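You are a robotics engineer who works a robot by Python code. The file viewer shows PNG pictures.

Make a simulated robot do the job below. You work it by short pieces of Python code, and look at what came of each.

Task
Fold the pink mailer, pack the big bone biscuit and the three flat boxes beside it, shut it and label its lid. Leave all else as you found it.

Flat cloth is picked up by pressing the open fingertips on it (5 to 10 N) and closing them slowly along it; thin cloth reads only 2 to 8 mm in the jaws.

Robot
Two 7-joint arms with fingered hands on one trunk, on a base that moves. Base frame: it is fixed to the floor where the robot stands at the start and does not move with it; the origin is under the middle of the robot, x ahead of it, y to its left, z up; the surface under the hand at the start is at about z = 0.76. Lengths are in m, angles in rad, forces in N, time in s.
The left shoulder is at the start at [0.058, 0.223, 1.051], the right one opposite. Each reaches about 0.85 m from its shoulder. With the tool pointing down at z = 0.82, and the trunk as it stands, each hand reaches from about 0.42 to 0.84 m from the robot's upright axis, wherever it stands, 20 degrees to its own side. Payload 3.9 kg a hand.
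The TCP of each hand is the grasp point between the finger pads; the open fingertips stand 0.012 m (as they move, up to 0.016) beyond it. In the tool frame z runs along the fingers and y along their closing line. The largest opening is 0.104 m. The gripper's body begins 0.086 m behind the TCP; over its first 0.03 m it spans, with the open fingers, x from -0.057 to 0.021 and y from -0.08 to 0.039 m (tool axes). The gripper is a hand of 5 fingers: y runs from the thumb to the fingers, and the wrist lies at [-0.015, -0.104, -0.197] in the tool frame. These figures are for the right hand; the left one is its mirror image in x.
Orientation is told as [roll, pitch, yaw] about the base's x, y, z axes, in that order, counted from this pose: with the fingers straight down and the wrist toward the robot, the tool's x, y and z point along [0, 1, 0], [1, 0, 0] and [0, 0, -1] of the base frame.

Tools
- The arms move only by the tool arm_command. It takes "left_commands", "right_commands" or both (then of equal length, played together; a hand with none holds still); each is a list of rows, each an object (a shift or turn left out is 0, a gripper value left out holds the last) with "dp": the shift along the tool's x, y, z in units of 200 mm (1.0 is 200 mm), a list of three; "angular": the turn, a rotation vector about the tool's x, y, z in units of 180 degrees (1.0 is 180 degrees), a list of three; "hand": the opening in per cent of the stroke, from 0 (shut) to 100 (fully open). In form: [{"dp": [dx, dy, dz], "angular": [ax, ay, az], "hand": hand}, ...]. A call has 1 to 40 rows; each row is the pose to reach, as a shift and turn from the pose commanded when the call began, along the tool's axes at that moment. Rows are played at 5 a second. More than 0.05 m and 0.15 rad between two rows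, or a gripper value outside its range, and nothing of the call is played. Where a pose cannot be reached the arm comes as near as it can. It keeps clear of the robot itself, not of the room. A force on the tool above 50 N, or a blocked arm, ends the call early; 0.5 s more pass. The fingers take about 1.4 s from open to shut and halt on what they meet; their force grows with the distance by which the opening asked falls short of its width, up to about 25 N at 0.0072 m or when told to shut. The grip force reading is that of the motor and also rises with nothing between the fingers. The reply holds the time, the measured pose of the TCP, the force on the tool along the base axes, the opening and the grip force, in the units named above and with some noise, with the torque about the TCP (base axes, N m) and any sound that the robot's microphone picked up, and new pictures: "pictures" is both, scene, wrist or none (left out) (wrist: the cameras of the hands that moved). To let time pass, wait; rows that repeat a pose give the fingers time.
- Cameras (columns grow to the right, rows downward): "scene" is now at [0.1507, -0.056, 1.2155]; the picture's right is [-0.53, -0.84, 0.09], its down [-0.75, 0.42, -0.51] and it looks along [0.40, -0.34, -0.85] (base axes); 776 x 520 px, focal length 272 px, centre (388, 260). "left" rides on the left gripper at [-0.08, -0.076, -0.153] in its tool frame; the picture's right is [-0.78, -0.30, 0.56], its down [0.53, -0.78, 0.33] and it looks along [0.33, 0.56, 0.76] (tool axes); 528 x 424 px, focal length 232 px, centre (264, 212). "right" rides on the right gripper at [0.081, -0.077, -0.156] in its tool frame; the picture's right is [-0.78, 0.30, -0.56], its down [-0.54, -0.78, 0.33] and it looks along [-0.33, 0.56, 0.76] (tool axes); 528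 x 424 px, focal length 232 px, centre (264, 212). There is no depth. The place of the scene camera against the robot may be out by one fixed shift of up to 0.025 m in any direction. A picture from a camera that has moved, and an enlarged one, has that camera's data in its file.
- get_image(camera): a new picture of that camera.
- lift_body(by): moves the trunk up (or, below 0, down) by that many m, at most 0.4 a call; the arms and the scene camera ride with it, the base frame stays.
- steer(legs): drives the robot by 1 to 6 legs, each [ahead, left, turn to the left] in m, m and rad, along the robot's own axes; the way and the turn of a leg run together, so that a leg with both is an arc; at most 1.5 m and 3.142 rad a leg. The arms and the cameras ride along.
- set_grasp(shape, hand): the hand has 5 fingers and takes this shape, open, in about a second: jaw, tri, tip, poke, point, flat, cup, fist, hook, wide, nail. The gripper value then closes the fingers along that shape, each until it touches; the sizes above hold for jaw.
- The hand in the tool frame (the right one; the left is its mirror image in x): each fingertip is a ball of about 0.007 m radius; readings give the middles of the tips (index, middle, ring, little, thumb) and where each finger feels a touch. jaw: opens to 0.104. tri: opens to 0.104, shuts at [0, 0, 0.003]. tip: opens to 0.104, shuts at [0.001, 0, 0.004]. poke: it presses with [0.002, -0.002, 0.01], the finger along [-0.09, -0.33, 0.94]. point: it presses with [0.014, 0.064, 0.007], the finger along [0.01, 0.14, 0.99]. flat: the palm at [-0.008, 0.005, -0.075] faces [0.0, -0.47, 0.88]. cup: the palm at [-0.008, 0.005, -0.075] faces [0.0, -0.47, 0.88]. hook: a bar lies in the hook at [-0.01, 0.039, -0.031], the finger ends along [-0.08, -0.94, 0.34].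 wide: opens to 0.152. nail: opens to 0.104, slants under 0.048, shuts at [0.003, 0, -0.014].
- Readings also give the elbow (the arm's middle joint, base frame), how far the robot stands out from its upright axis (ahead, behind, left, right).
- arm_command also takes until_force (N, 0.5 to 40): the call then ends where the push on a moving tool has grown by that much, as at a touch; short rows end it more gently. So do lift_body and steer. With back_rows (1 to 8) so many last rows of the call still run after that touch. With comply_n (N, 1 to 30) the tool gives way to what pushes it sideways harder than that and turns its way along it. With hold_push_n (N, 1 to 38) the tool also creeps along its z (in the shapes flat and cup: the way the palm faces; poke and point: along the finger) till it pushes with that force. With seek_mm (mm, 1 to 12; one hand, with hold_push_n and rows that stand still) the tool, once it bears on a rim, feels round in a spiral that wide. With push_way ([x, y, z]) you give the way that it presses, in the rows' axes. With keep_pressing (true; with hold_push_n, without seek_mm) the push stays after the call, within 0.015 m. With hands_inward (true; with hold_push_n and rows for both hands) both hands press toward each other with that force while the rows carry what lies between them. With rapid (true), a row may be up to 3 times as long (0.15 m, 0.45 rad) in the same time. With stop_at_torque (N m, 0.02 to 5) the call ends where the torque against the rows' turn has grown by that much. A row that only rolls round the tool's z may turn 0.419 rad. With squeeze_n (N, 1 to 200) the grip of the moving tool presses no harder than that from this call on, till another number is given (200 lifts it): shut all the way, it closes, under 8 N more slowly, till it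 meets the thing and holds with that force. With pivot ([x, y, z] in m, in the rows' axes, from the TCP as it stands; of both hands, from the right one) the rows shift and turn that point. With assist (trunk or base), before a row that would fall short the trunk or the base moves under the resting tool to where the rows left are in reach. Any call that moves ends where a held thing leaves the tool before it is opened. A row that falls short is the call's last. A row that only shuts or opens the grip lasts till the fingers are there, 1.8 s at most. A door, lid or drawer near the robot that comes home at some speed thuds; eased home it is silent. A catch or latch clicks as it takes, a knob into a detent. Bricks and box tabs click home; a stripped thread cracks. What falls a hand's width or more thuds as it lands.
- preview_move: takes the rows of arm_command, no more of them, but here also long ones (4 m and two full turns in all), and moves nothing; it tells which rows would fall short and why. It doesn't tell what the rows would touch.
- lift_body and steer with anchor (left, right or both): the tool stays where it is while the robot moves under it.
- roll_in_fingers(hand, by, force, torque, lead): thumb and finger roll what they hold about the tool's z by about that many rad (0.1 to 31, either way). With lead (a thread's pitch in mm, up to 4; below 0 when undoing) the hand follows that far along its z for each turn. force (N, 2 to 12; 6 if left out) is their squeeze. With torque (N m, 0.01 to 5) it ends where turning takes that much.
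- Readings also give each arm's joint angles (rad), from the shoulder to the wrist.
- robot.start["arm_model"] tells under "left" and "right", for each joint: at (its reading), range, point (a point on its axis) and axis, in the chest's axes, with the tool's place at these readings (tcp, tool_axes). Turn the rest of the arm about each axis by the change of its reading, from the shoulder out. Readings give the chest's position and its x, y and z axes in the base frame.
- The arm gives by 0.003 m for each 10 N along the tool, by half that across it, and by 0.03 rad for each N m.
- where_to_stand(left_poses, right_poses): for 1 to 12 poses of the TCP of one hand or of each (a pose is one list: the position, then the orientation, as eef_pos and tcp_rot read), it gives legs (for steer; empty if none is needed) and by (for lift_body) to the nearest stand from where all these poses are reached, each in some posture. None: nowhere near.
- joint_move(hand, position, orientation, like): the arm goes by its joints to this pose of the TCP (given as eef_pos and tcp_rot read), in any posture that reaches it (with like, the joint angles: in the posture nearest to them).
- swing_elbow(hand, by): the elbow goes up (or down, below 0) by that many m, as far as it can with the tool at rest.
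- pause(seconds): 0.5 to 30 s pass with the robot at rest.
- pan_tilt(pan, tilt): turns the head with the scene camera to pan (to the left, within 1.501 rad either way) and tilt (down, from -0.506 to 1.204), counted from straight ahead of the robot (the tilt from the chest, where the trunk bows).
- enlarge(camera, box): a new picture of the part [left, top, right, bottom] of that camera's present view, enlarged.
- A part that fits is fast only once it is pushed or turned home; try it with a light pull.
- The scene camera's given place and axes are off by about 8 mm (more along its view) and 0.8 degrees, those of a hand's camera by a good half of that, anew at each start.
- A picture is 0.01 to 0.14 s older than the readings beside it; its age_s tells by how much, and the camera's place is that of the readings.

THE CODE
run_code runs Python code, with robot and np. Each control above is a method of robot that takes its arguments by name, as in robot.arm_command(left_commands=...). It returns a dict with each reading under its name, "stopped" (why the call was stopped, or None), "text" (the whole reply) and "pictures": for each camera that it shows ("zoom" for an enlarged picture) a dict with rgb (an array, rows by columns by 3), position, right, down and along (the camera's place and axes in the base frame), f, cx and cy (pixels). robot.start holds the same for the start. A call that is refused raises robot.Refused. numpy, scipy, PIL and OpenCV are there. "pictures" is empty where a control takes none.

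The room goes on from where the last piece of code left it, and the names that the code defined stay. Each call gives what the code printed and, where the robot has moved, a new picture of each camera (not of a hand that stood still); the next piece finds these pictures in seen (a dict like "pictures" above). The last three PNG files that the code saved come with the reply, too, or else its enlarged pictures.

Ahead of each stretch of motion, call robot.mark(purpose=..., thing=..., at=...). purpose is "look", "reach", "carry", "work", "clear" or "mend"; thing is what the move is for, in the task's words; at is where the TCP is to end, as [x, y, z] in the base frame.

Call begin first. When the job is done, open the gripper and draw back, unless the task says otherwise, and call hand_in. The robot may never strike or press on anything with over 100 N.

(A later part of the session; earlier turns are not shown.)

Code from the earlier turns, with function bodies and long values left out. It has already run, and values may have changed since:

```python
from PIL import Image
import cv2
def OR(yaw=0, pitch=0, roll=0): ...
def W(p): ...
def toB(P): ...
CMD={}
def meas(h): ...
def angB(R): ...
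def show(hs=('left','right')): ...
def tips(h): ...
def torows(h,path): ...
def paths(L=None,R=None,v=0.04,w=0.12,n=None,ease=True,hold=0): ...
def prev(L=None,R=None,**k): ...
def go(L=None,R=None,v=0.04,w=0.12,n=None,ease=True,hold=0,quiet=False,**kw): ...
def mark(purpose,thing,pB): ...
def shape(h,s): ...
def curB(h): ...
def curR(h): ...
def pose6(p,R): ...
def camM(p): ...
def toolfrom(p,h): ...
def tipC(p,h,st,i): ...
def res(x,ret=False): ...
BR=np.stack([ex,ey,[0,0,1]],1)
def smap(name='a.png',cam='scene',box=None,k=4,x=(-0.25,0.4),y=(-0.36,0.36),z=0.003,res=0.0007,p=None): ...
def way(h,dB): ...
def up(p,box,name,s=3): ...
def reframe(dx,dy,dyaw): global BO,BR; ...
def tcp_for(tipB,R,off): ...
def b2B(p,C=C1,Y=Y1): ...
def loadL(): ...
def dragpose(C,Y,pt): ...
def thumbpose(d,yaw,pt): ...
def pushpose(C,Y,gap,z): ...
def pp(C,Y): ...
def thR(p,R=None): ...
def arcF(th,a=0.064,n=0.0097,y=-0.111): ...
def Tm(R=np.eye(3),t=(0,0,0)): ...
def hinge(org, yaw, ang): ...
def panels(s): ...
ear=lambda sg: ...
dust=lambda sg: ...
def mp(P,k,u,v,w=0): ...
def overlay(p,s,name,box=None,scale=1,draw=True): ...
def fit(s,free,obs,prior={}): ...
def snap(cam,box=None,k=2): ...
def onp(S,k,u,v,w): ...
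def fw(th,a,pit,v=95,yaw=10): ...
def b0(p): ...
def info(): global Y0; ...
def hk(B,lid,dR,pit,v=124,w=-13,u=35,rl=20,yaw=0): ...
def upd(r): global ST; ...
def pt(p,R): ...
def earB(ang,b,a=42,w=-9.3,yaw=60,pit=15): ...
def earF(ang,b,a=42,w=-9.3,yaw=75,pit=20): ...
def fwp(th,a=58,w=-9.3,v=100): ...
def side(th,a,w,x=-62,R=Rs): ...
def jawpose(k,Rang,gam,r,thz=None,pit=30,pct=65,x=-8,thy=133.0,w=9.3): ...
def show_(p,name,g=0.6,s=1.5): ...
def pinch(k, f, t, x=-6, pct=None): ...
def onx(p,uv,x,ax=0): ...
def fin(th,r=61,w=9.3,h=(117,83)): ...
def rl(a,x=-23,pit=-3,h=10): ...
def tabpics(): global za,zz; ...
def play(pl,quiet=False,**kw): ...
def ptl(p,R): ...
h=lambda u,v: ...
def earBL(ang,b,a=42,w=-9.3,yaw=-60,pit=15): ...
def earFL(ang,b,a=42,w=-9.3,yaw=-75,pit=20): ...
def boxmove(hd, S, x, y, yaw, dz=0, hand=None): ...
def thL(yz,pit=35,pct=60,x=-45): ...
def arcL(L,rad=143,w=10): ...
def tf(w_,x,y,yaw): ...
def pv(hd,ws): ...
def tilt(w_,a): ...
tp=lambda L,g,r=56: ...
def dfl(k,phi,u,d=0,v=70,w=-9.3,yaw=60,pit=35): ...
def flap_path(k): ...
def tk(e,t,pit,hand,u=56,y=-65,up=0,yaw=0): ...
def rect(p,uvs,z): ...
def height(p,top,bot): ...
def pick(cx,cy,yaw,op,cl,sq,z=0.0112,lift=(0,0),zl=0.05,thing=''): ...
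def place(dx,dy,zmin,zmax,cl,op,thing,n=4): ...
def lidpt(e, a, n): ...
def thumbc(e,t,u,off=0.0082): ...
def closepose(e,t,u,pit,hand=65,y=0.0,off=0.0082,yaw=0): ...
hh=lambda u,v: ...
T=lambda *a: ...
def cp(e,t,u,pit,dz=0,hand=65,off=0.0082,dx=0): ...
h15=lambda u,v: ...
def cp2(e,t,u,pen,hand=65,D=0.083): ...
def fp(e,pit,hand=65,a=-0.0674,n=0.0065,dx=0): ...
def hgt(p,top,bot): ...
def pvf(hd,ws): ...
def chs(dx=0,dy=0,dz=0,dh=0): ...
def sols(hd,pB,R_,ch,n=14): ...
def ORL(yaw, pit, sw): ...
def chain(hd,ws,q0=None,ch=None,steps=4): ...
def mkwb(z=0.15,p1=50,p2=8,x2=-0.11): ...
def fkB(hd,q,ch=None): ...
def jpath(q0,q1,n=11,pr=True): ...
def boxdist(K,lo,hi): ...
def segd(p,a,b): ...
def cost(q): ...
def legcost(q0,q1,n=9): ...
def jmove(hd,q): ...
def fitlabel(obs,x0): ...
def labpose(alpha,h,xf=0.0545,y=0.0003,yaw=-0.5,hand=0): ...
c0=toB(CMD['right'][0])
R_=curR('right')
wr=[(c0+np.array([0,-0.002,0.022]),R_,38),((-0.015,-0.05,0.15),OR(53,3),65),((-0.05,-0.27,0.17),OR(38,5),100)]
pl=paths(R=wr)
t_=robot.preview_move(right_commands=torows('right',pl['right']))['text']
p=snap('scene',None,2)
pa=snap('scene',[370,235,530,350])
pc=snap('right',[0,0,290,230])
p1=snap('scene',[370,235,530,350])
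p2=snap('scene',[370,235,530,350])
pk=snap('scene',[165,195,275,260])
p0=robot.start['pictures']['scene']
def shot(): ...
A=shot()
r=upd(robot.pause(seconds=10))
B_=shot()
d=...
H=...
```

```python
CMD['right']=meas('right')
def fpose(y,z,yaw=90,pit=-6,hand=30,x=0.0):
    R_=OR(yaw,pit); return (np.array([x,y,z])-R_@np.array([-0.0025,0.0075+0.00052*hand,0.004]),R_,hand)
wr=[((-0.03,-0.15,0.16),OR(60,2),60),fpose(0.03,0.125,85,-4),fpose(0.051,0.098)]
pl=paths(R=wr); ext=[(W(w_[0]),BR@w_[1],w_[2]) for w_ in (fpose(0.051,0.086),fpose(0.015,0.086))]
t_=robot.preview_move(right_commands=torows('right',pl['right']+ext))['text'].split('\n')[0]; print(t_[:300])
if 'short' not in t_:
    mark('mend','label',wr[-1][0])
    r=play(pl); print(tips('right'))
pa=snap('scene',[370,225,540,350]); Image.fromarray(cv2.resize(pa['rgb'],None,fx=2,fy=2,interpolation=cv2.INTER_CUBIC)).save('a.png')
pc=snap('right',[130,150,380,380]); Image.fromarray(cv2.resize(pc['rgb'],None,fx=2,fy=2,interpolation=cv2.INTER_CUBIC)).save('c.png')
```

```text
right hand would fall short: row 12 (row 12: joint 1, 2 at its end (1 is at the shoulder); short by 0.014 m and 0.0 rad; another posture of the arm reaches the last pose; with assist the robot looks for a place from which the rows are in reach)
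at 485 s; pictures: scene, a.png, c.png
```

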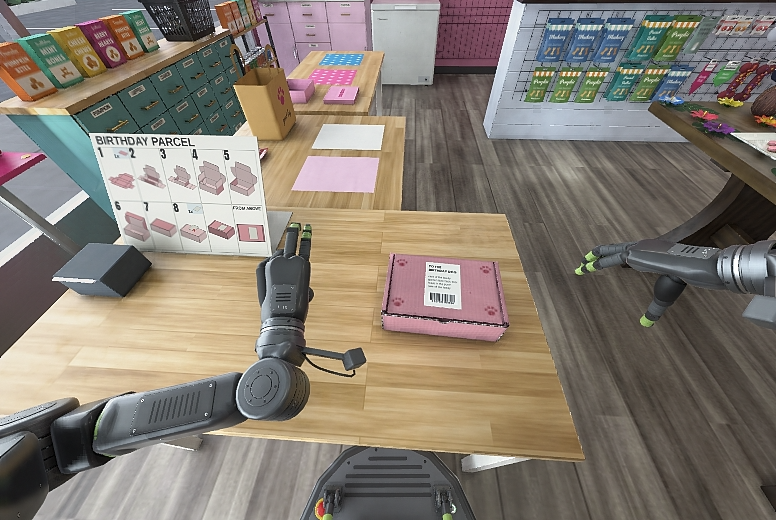

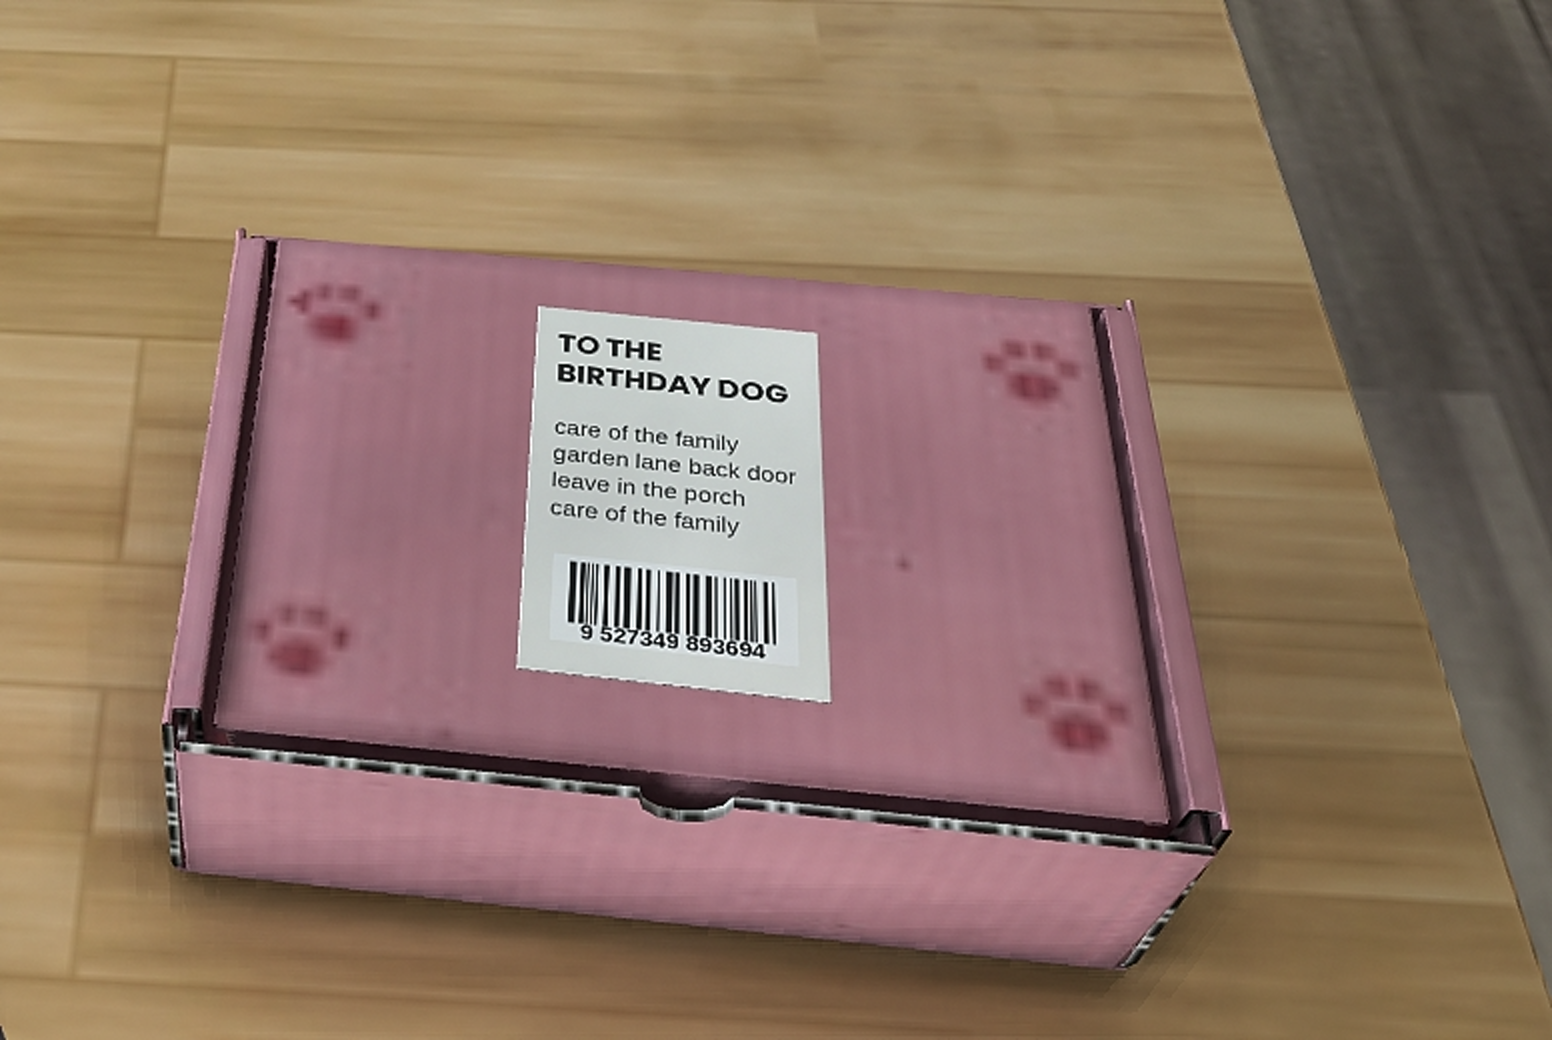

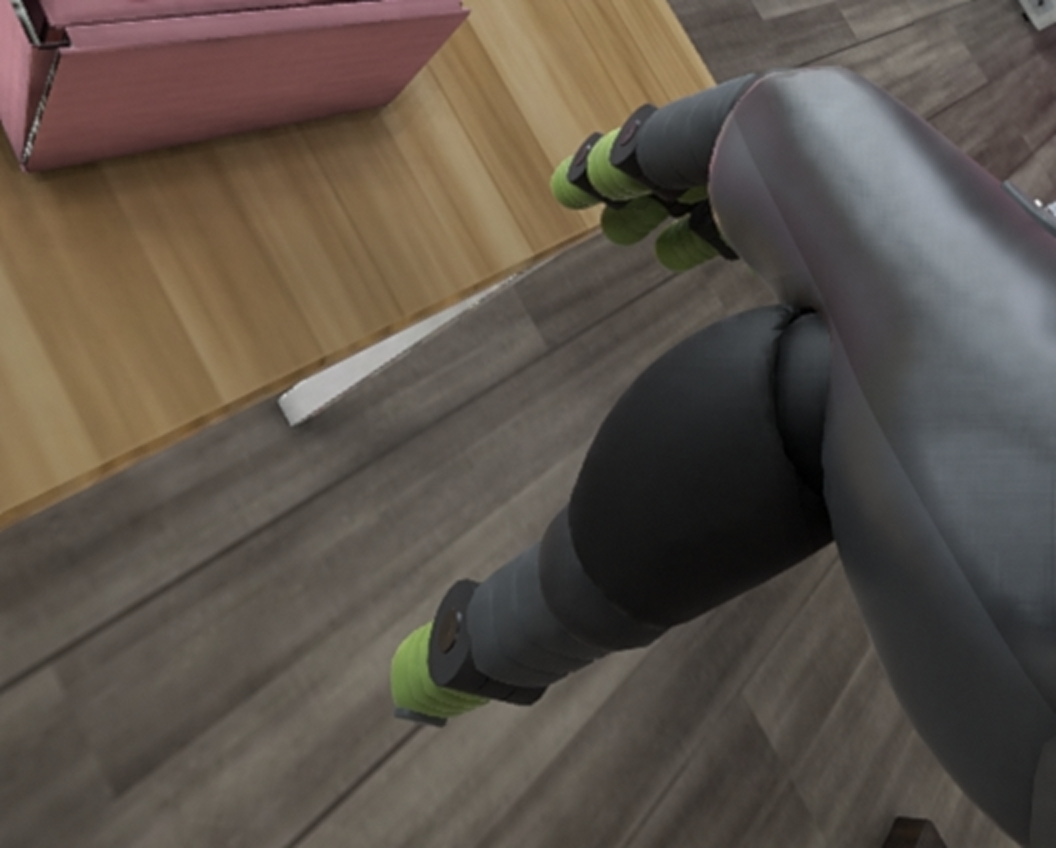

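```python
done=False
for yw,hd_,pit in ((88,75,-3.5),(84,75,-3.5),(88,90,-3),(78,80,-3)):
    wr=[((-0.03,-0.15,0.16),OR(60,2),90),fpose(0.03,0.125,yw-4,pit,hd_),fpose(0.051,0.098,yw,pit,hd_)]
    pl=paths(R=wr); ext=[(W(w_[0]),BR@w_[1],w_[2]) for w_ in (fpose(0.051,0.084,yw,pit,hd_),fpose(0.015,0.084,yw,pit,hd_))]
    t_=robot.preview_move(right_commands=torows('right',pl['right']+ext))['text'].split('\n')[0]; print(yw,hd_,t_[:200])
    if 'short' not in t_:
        mark('mend','label',wr[-1][0]); r=play(pl); print(tips('right')); break
pa=snap('scene',[370,225,540,350]); Image.fromarray(cv2.resize(pa['rgb'],None,fx=2,fy=2,interpolation=cv2.INTER_CUBIC)).save('a.png')
pc=snap('right',[130,130,380,360]); Image.fromarray(cv2.resize(pc['rgb'],None,fx=2,fy=2,interpolation=cv2.INTER_CUBIC)).save('c.png')
```

```text
88 75 every row is in reach
t 490.8 stopped: None
right B [ -2.4   4.2 104. ] ypr [87.6 -3.1 -0.1] err [ 1.7 -0.7 -0.8] F [ 0.4 -0.1 -1. ] gap 0.0773 ff 0.1 q [-1.14  2.46  0.83  1.77  2.29 -0.55 -0.86] elb [-0.14 -0.31  0.46]
  > right joints allow a turn about the tool's z of: [0.175, -0.175]
[[ -5.8  49.8  97. ]
 [ 11.1  48.8  98.4]
 [ 26.9  50.5 100.9]
 [ 42.9  49.5 115.3]
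 [ -4.8 -42.2 103.2]]
at 491 s; pictures: scene, right, a.png, c.png
```

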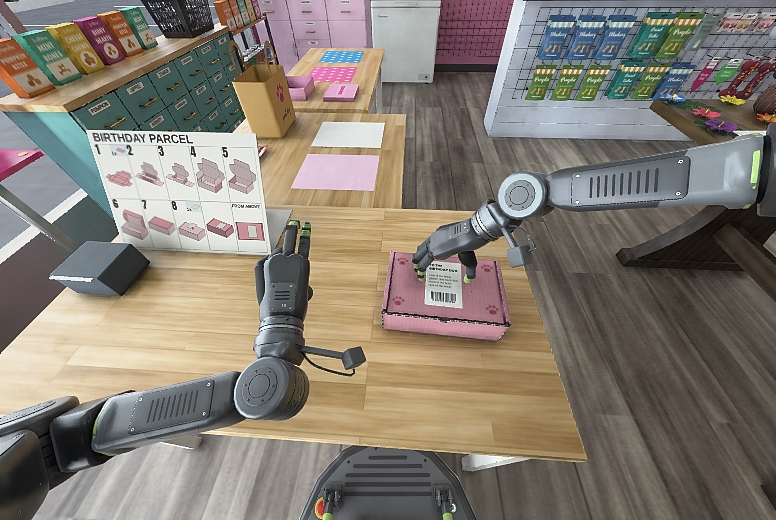

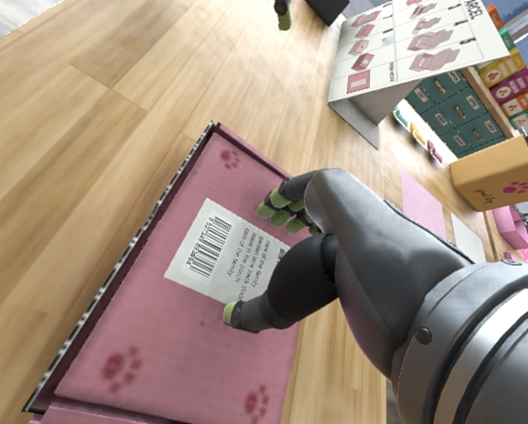

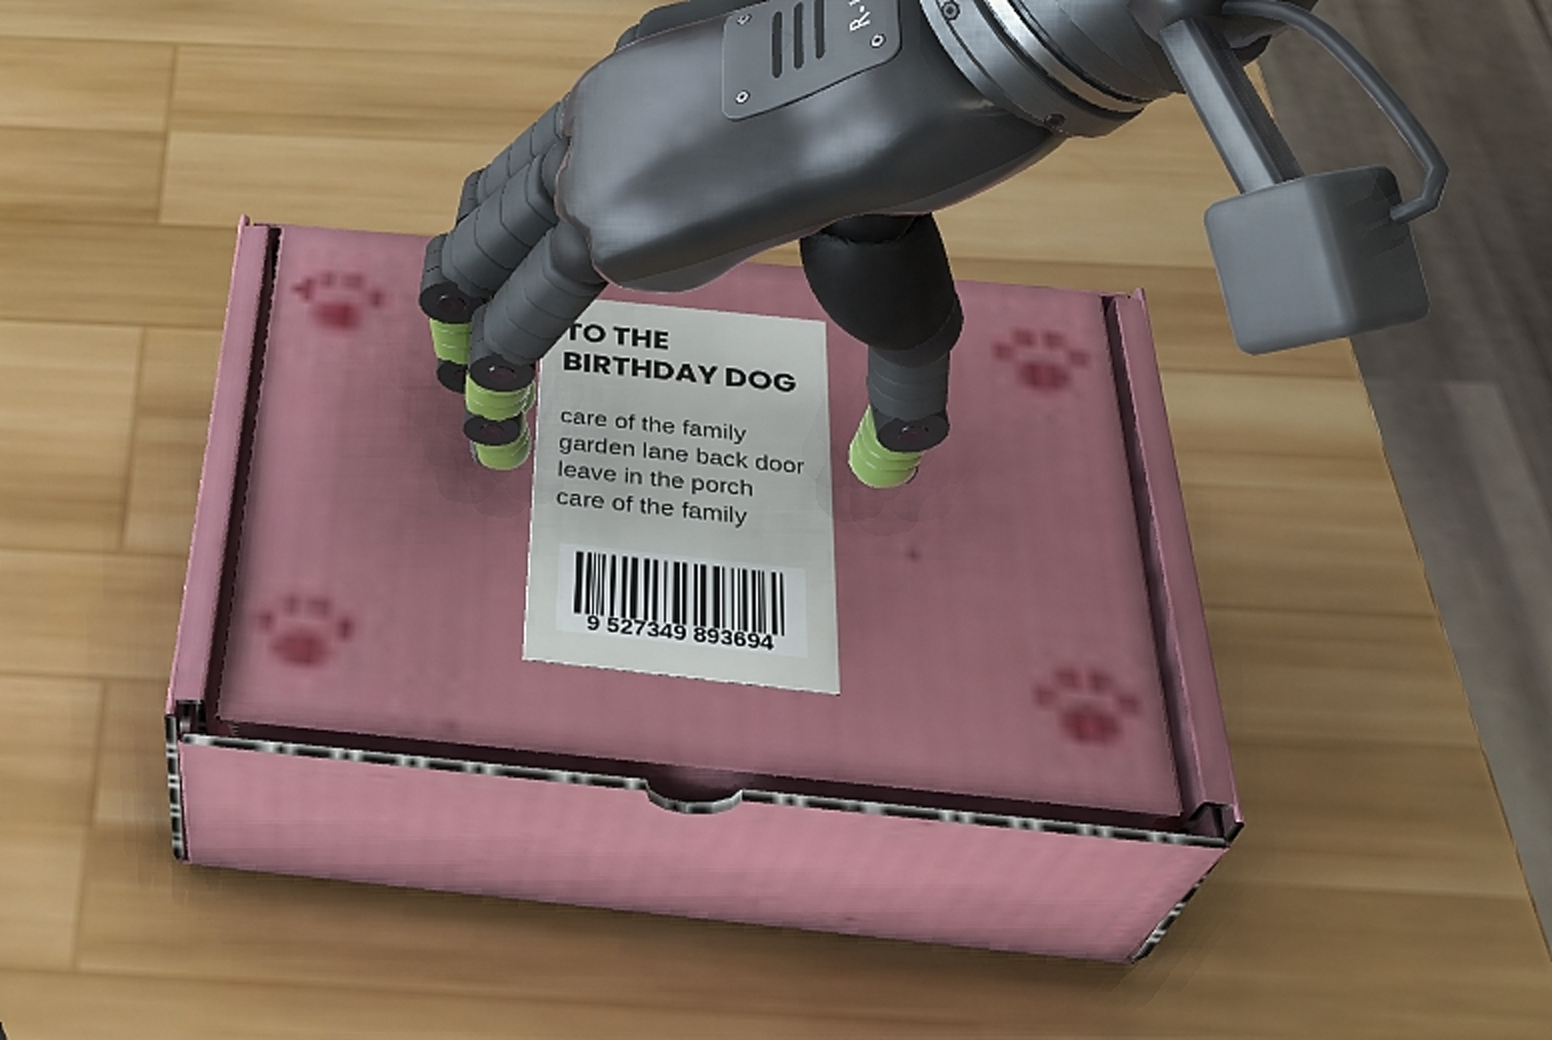

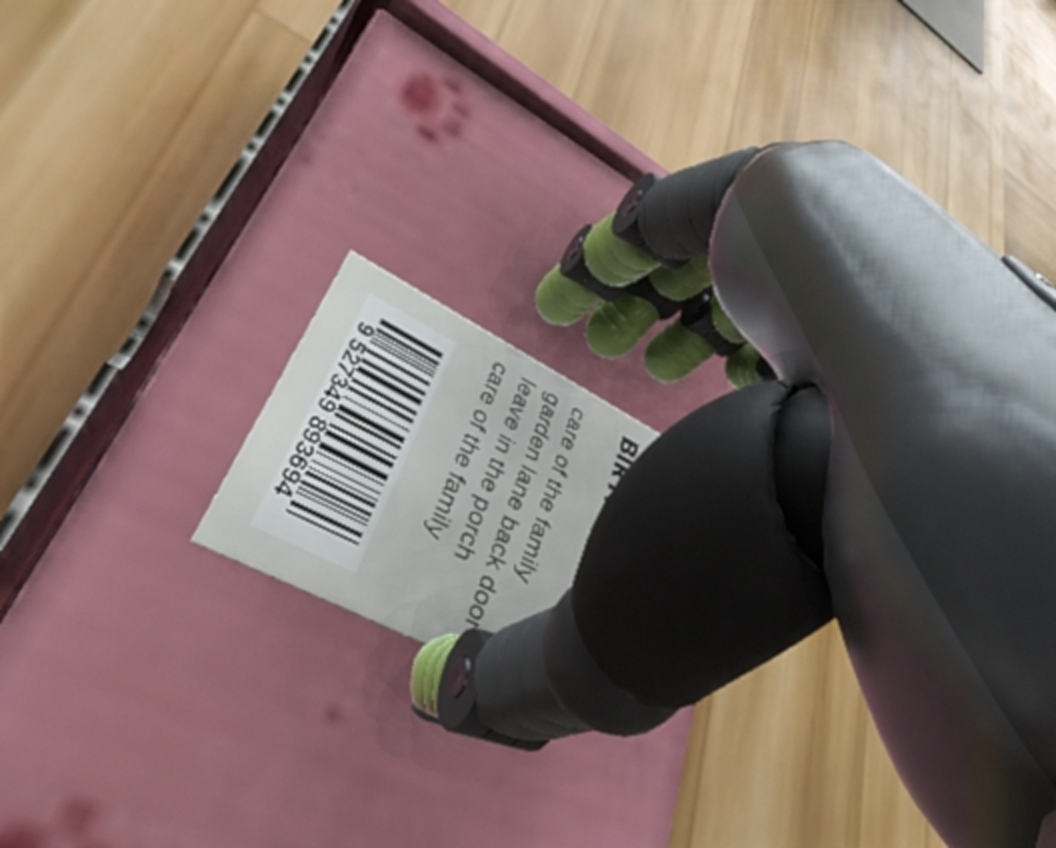

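```python
c0=toB(CMD['right'][0]); R_=curR('right')
mark('mend','label',c0+np.array([-0.002,-0.018,-0.011]))
r=go(R=[(c0+np.array([-0.002,0,-0.015]),R_,75)],n=4,ease=False,until_force=2.5,quiet=True); show(('right',)); print(tips('right'))
c0=toB(CMD['right'][0]); R_=curR('right')
pl={'right':[(CMD['right'][0],CMD['right'][1],75)]*2+paths(R=[(c0+np.array([0,-0.018,0]),R_,75)],n=8,ease=False)['right']}
r=play(pl,hold_push_n=2.5); print(tips('right'))
pa=snap('scene',[370,225,540,350]); Image.fromarray(cv2.resize(pa['rgb'],None,fx=2,fy=2,interpolation=cv2.INTER_CUBIC)).save('a.png')
pc=snap('right',[130,130,380,360]); Image.fromarray(cv2.resize(pc['rgb'],None,fx=2,fy=2,interpolation=cv2.INTER_CUBIC)).save('c.png')
```

```text
t 492.4 stopped: stopped in row 4 (right hand): the force on the tool changed by as much as was asked; the commanded pose now lies on the row's line, as far along as the tool got
right B [-3.8  5.8 93. ] ypr [87.6 -3.  -0.1] err [0. 0. 0.] F [-0.2 -0.3  1.6] gap 0.0775 ff 0.0 q [-1.16  2.49  0.79  1.76  2.33 -0.5  -0.9 ] elb [-0.14 -0.3   0.46]
  > right_touch: [-, [-0.0146, 0.0457, 0.0118], -, -, -]
  > right joints allow a turn about the tool's z of: [0.175, -0.175]
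  > stopped in row 4 (right hand): the force on the tool changed by as much as was asked; the commanded pose now lies on the row's line, as far along as the tool got
[[ -7.2  51.4  86.1]
 [  9.7  50.3  87.5]
 [ 25.6  52.1  90. ]
 [ 41.5  51.  104.5]
 [ -6.1 -40.7  92.1]]
t 495.0 stopped: None
right B [ -3.8 -11.8  92.3] ypr [87.6 -2.9 -0.2] err [0. 0. 0.] F [1.2 1.8 1.9] gap 0.0778 ff 0.1 q [-1.16  2.44  0.79  1.77  2.32 -0.53 -0.93] elb [-0.14 -0.31  0.46]
  > right_touch: [-, [-0.0151, 0.0468, 0.0116], -, -, -]
  > right joints allow a turn about the tool's z of: [0.175, -0.349]
[[ -7.2  33.8  85.5]
 [  8.6  34.5  85.7]
 [ 25.6  34.5  89.4]
 [ 41.5  33.3 103.9]
 [ -6.2 -58.3  91.3]]
at 495 s; pictures: scene, right, a.png, c.png
```

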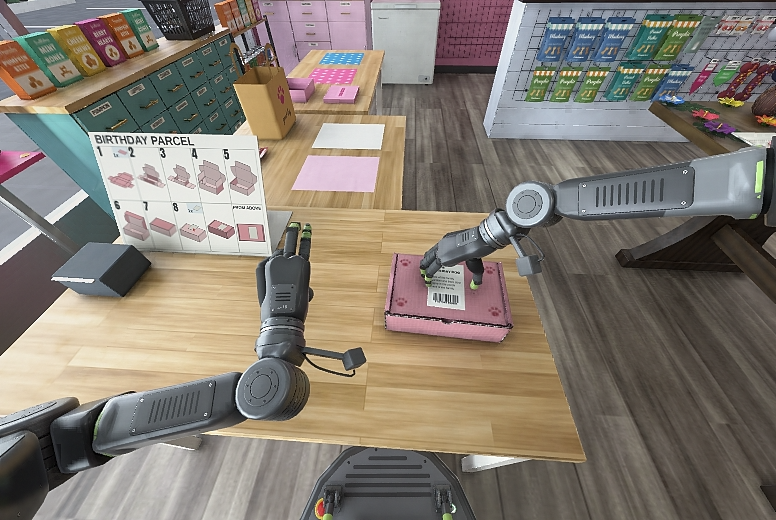

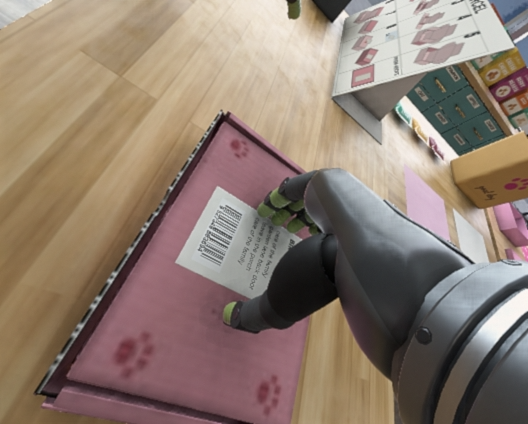

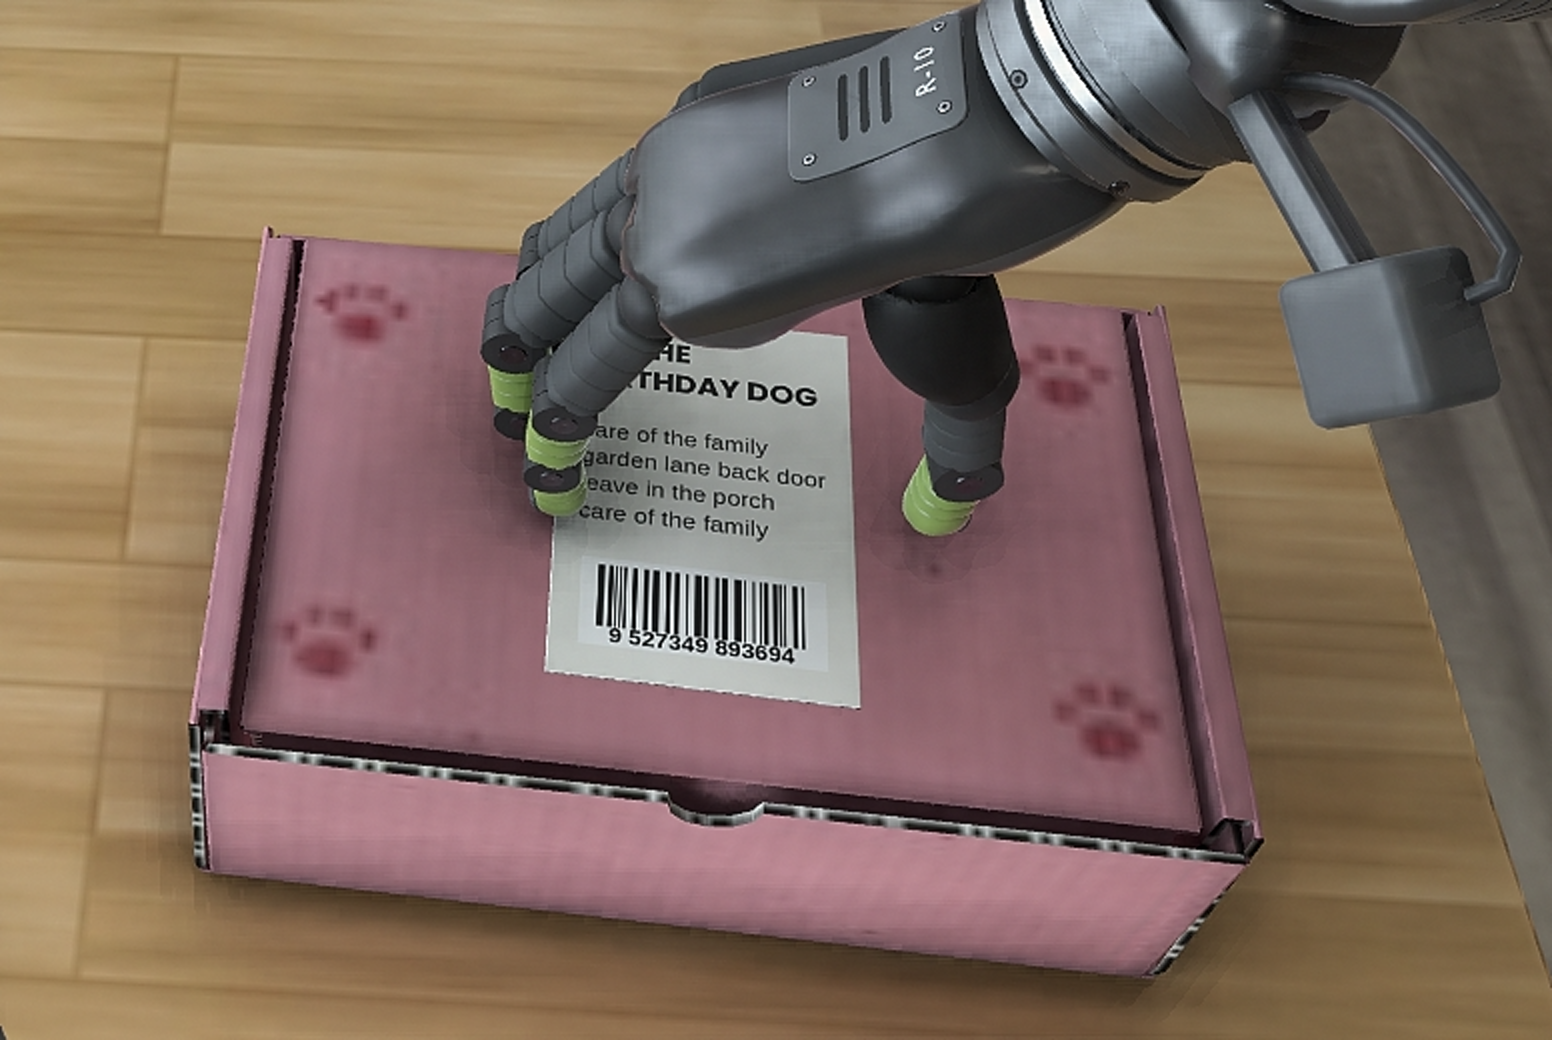

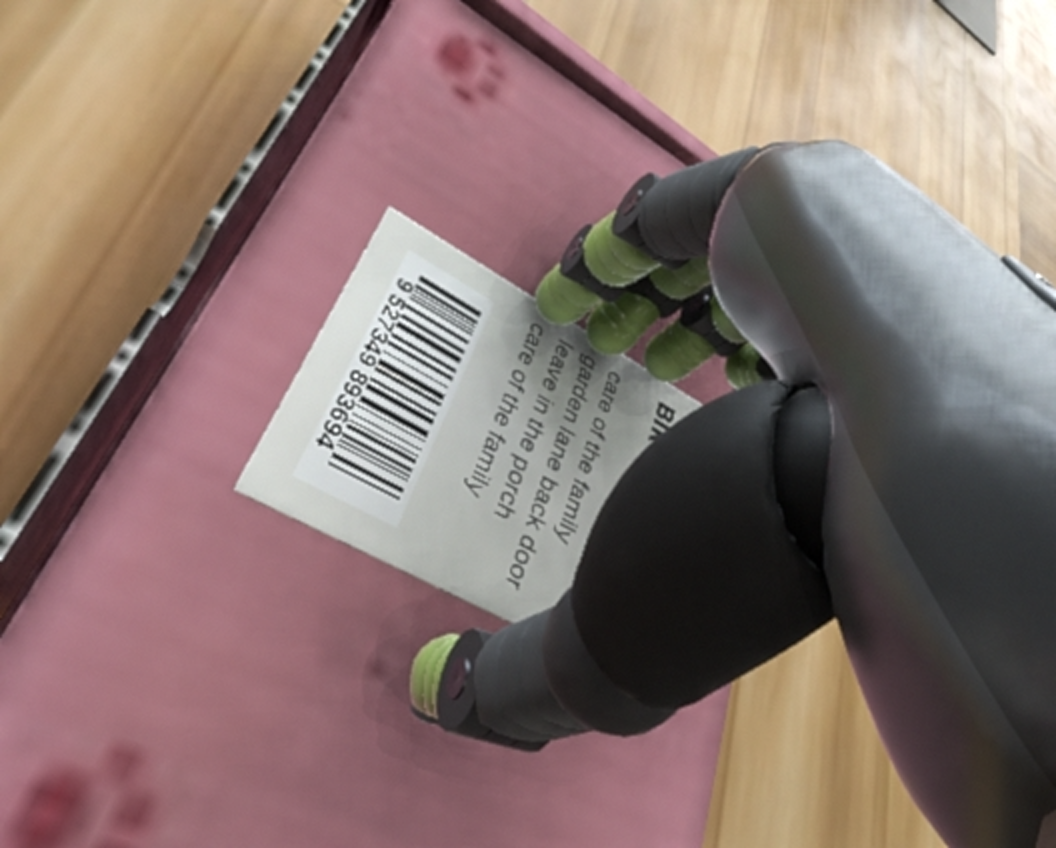

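```python
c0=toB(CMD['right'][0]); R_=curR('right')
wr=[(c0+np.array([0,0.002,0.018]),R_,75),((-0.015,-0.06,0.15),OR(78,0),85),((-0.05,-0.27,0.17),OR(45,5),100)]
pl=paths(R=wr); t_=robot.preview_move(right_commands=torows('right',pl['right']))['text'].split('\n')[0]; print(t_[:200])
if 'short' not in t_:
    mark('clear','pink mailer',wr[-1][0]); r=play(pl)
p=snap('scene',None,2); Image.fromarray(p['rgb']).save('a.png')
pa=snap('scene',[370,235,530,350]); Image.fromarray(cv2.resize(pa['rgb'],None,fx=2,fy=2,interpolation=cv2.INTER_CUBIC)).save('b.png')
pc=snap('right',[0,0,290,230]); Image.fromarray(cv2.resize(pc['rgb'],None,fx=2,fy=2,interpolation=cv2.INTER_CUBIC)).save('c.png')
```

```text
every row is in reach
t 498.4 stopped: None
right B [ -48.3 -268.6  173. ] ypr [45.3  4.6 -0.2] err [1.7 1.4 3. ] F [-0.5 -0.1  0.2] gap 0.1038 ff 0.0 q [-0.29  1.2   0.55  2.04  1.61 -1.2  -0.41] elb [-0.4  -0.45  0.28]
  > right joints allow a turn about the tool's z of: [1.222, -2.967]
at 498 s; pictures: scene, right, a.png, b.png, c.png
```

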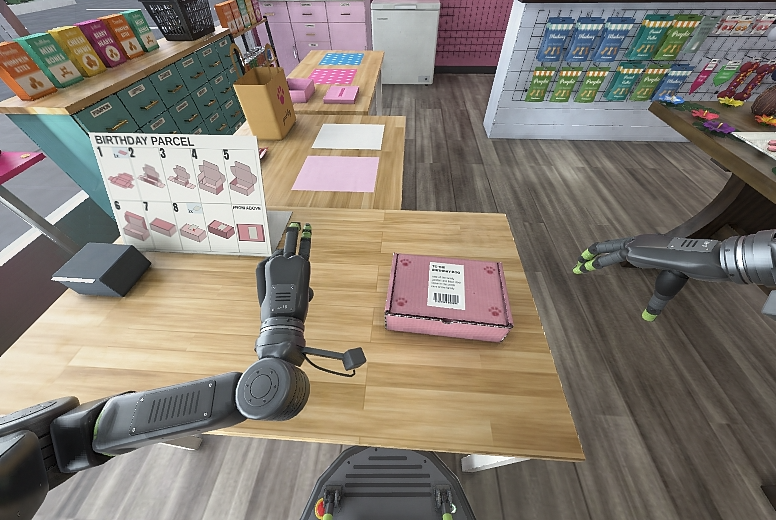

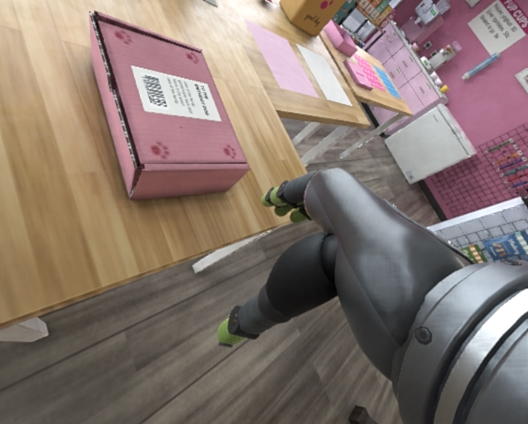

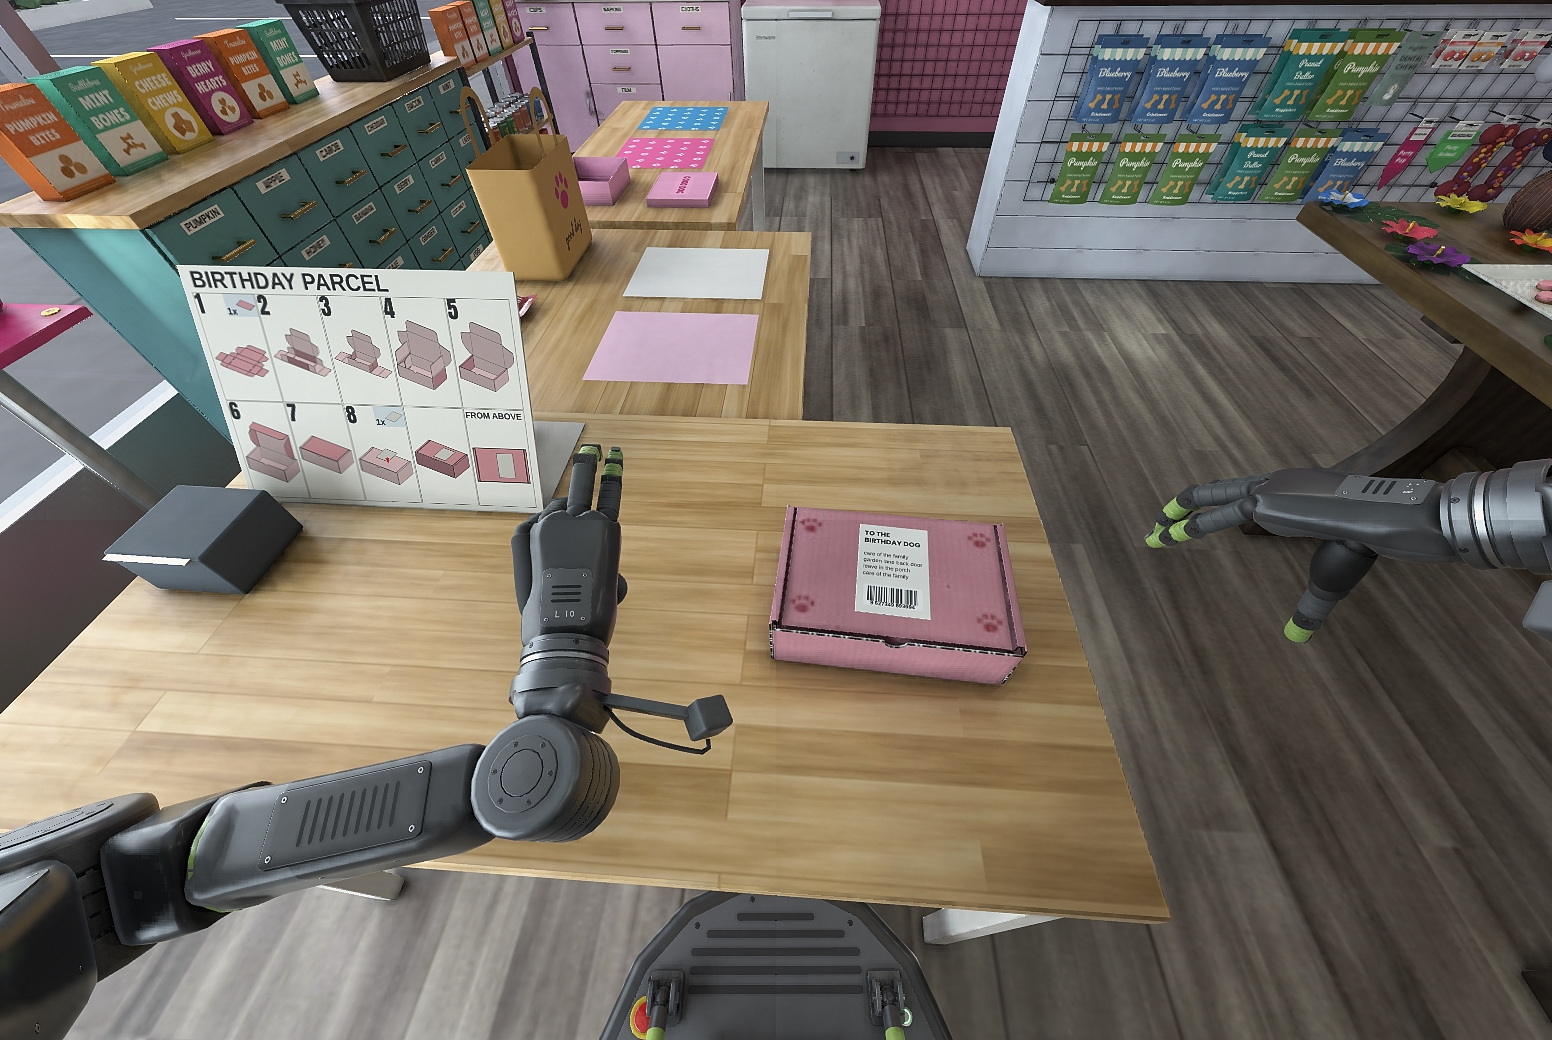

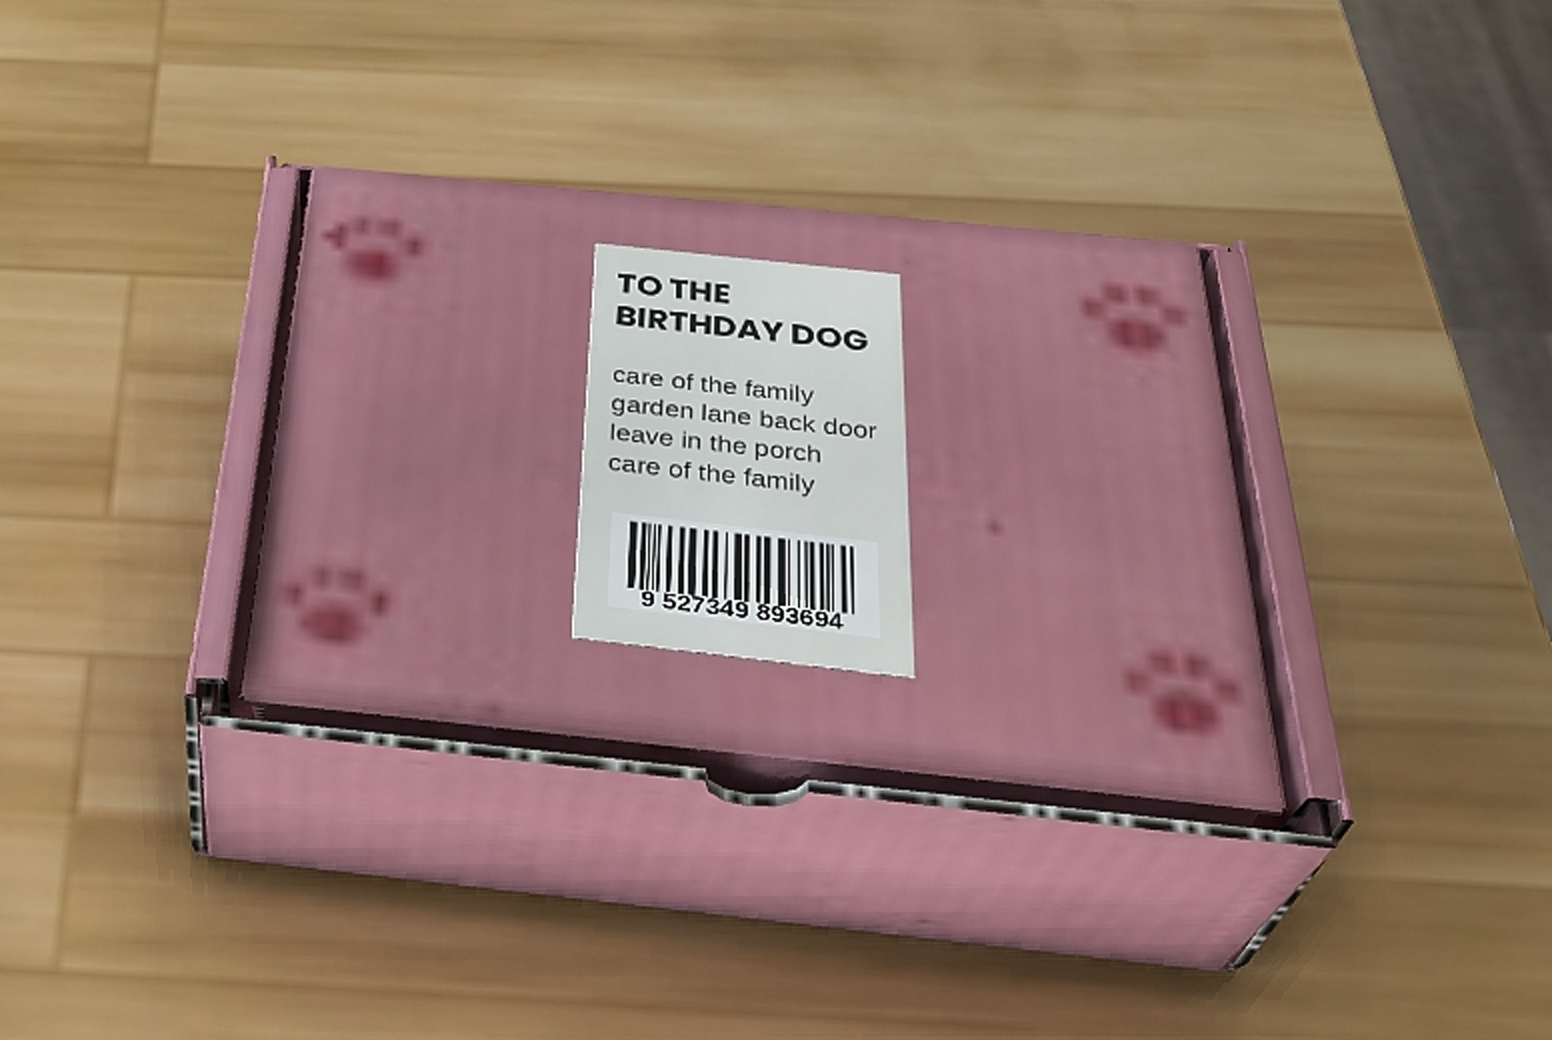

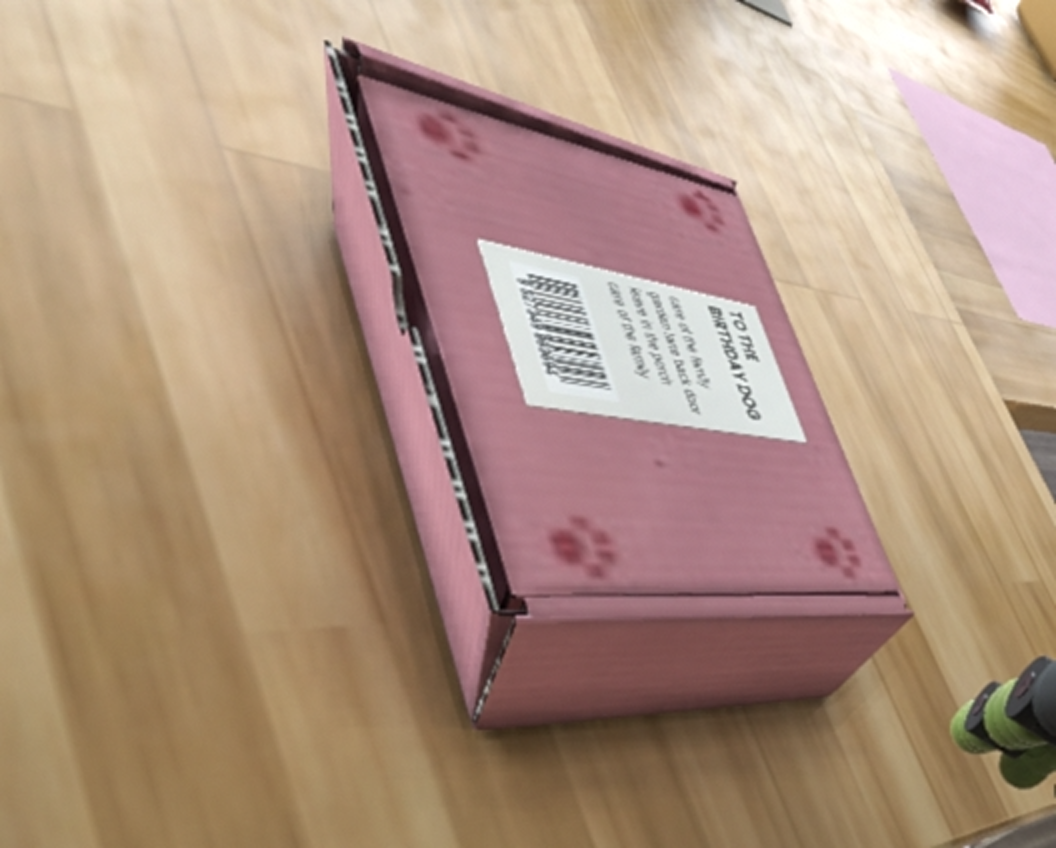

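Request:
hand_in()

```text
Handed in.
```

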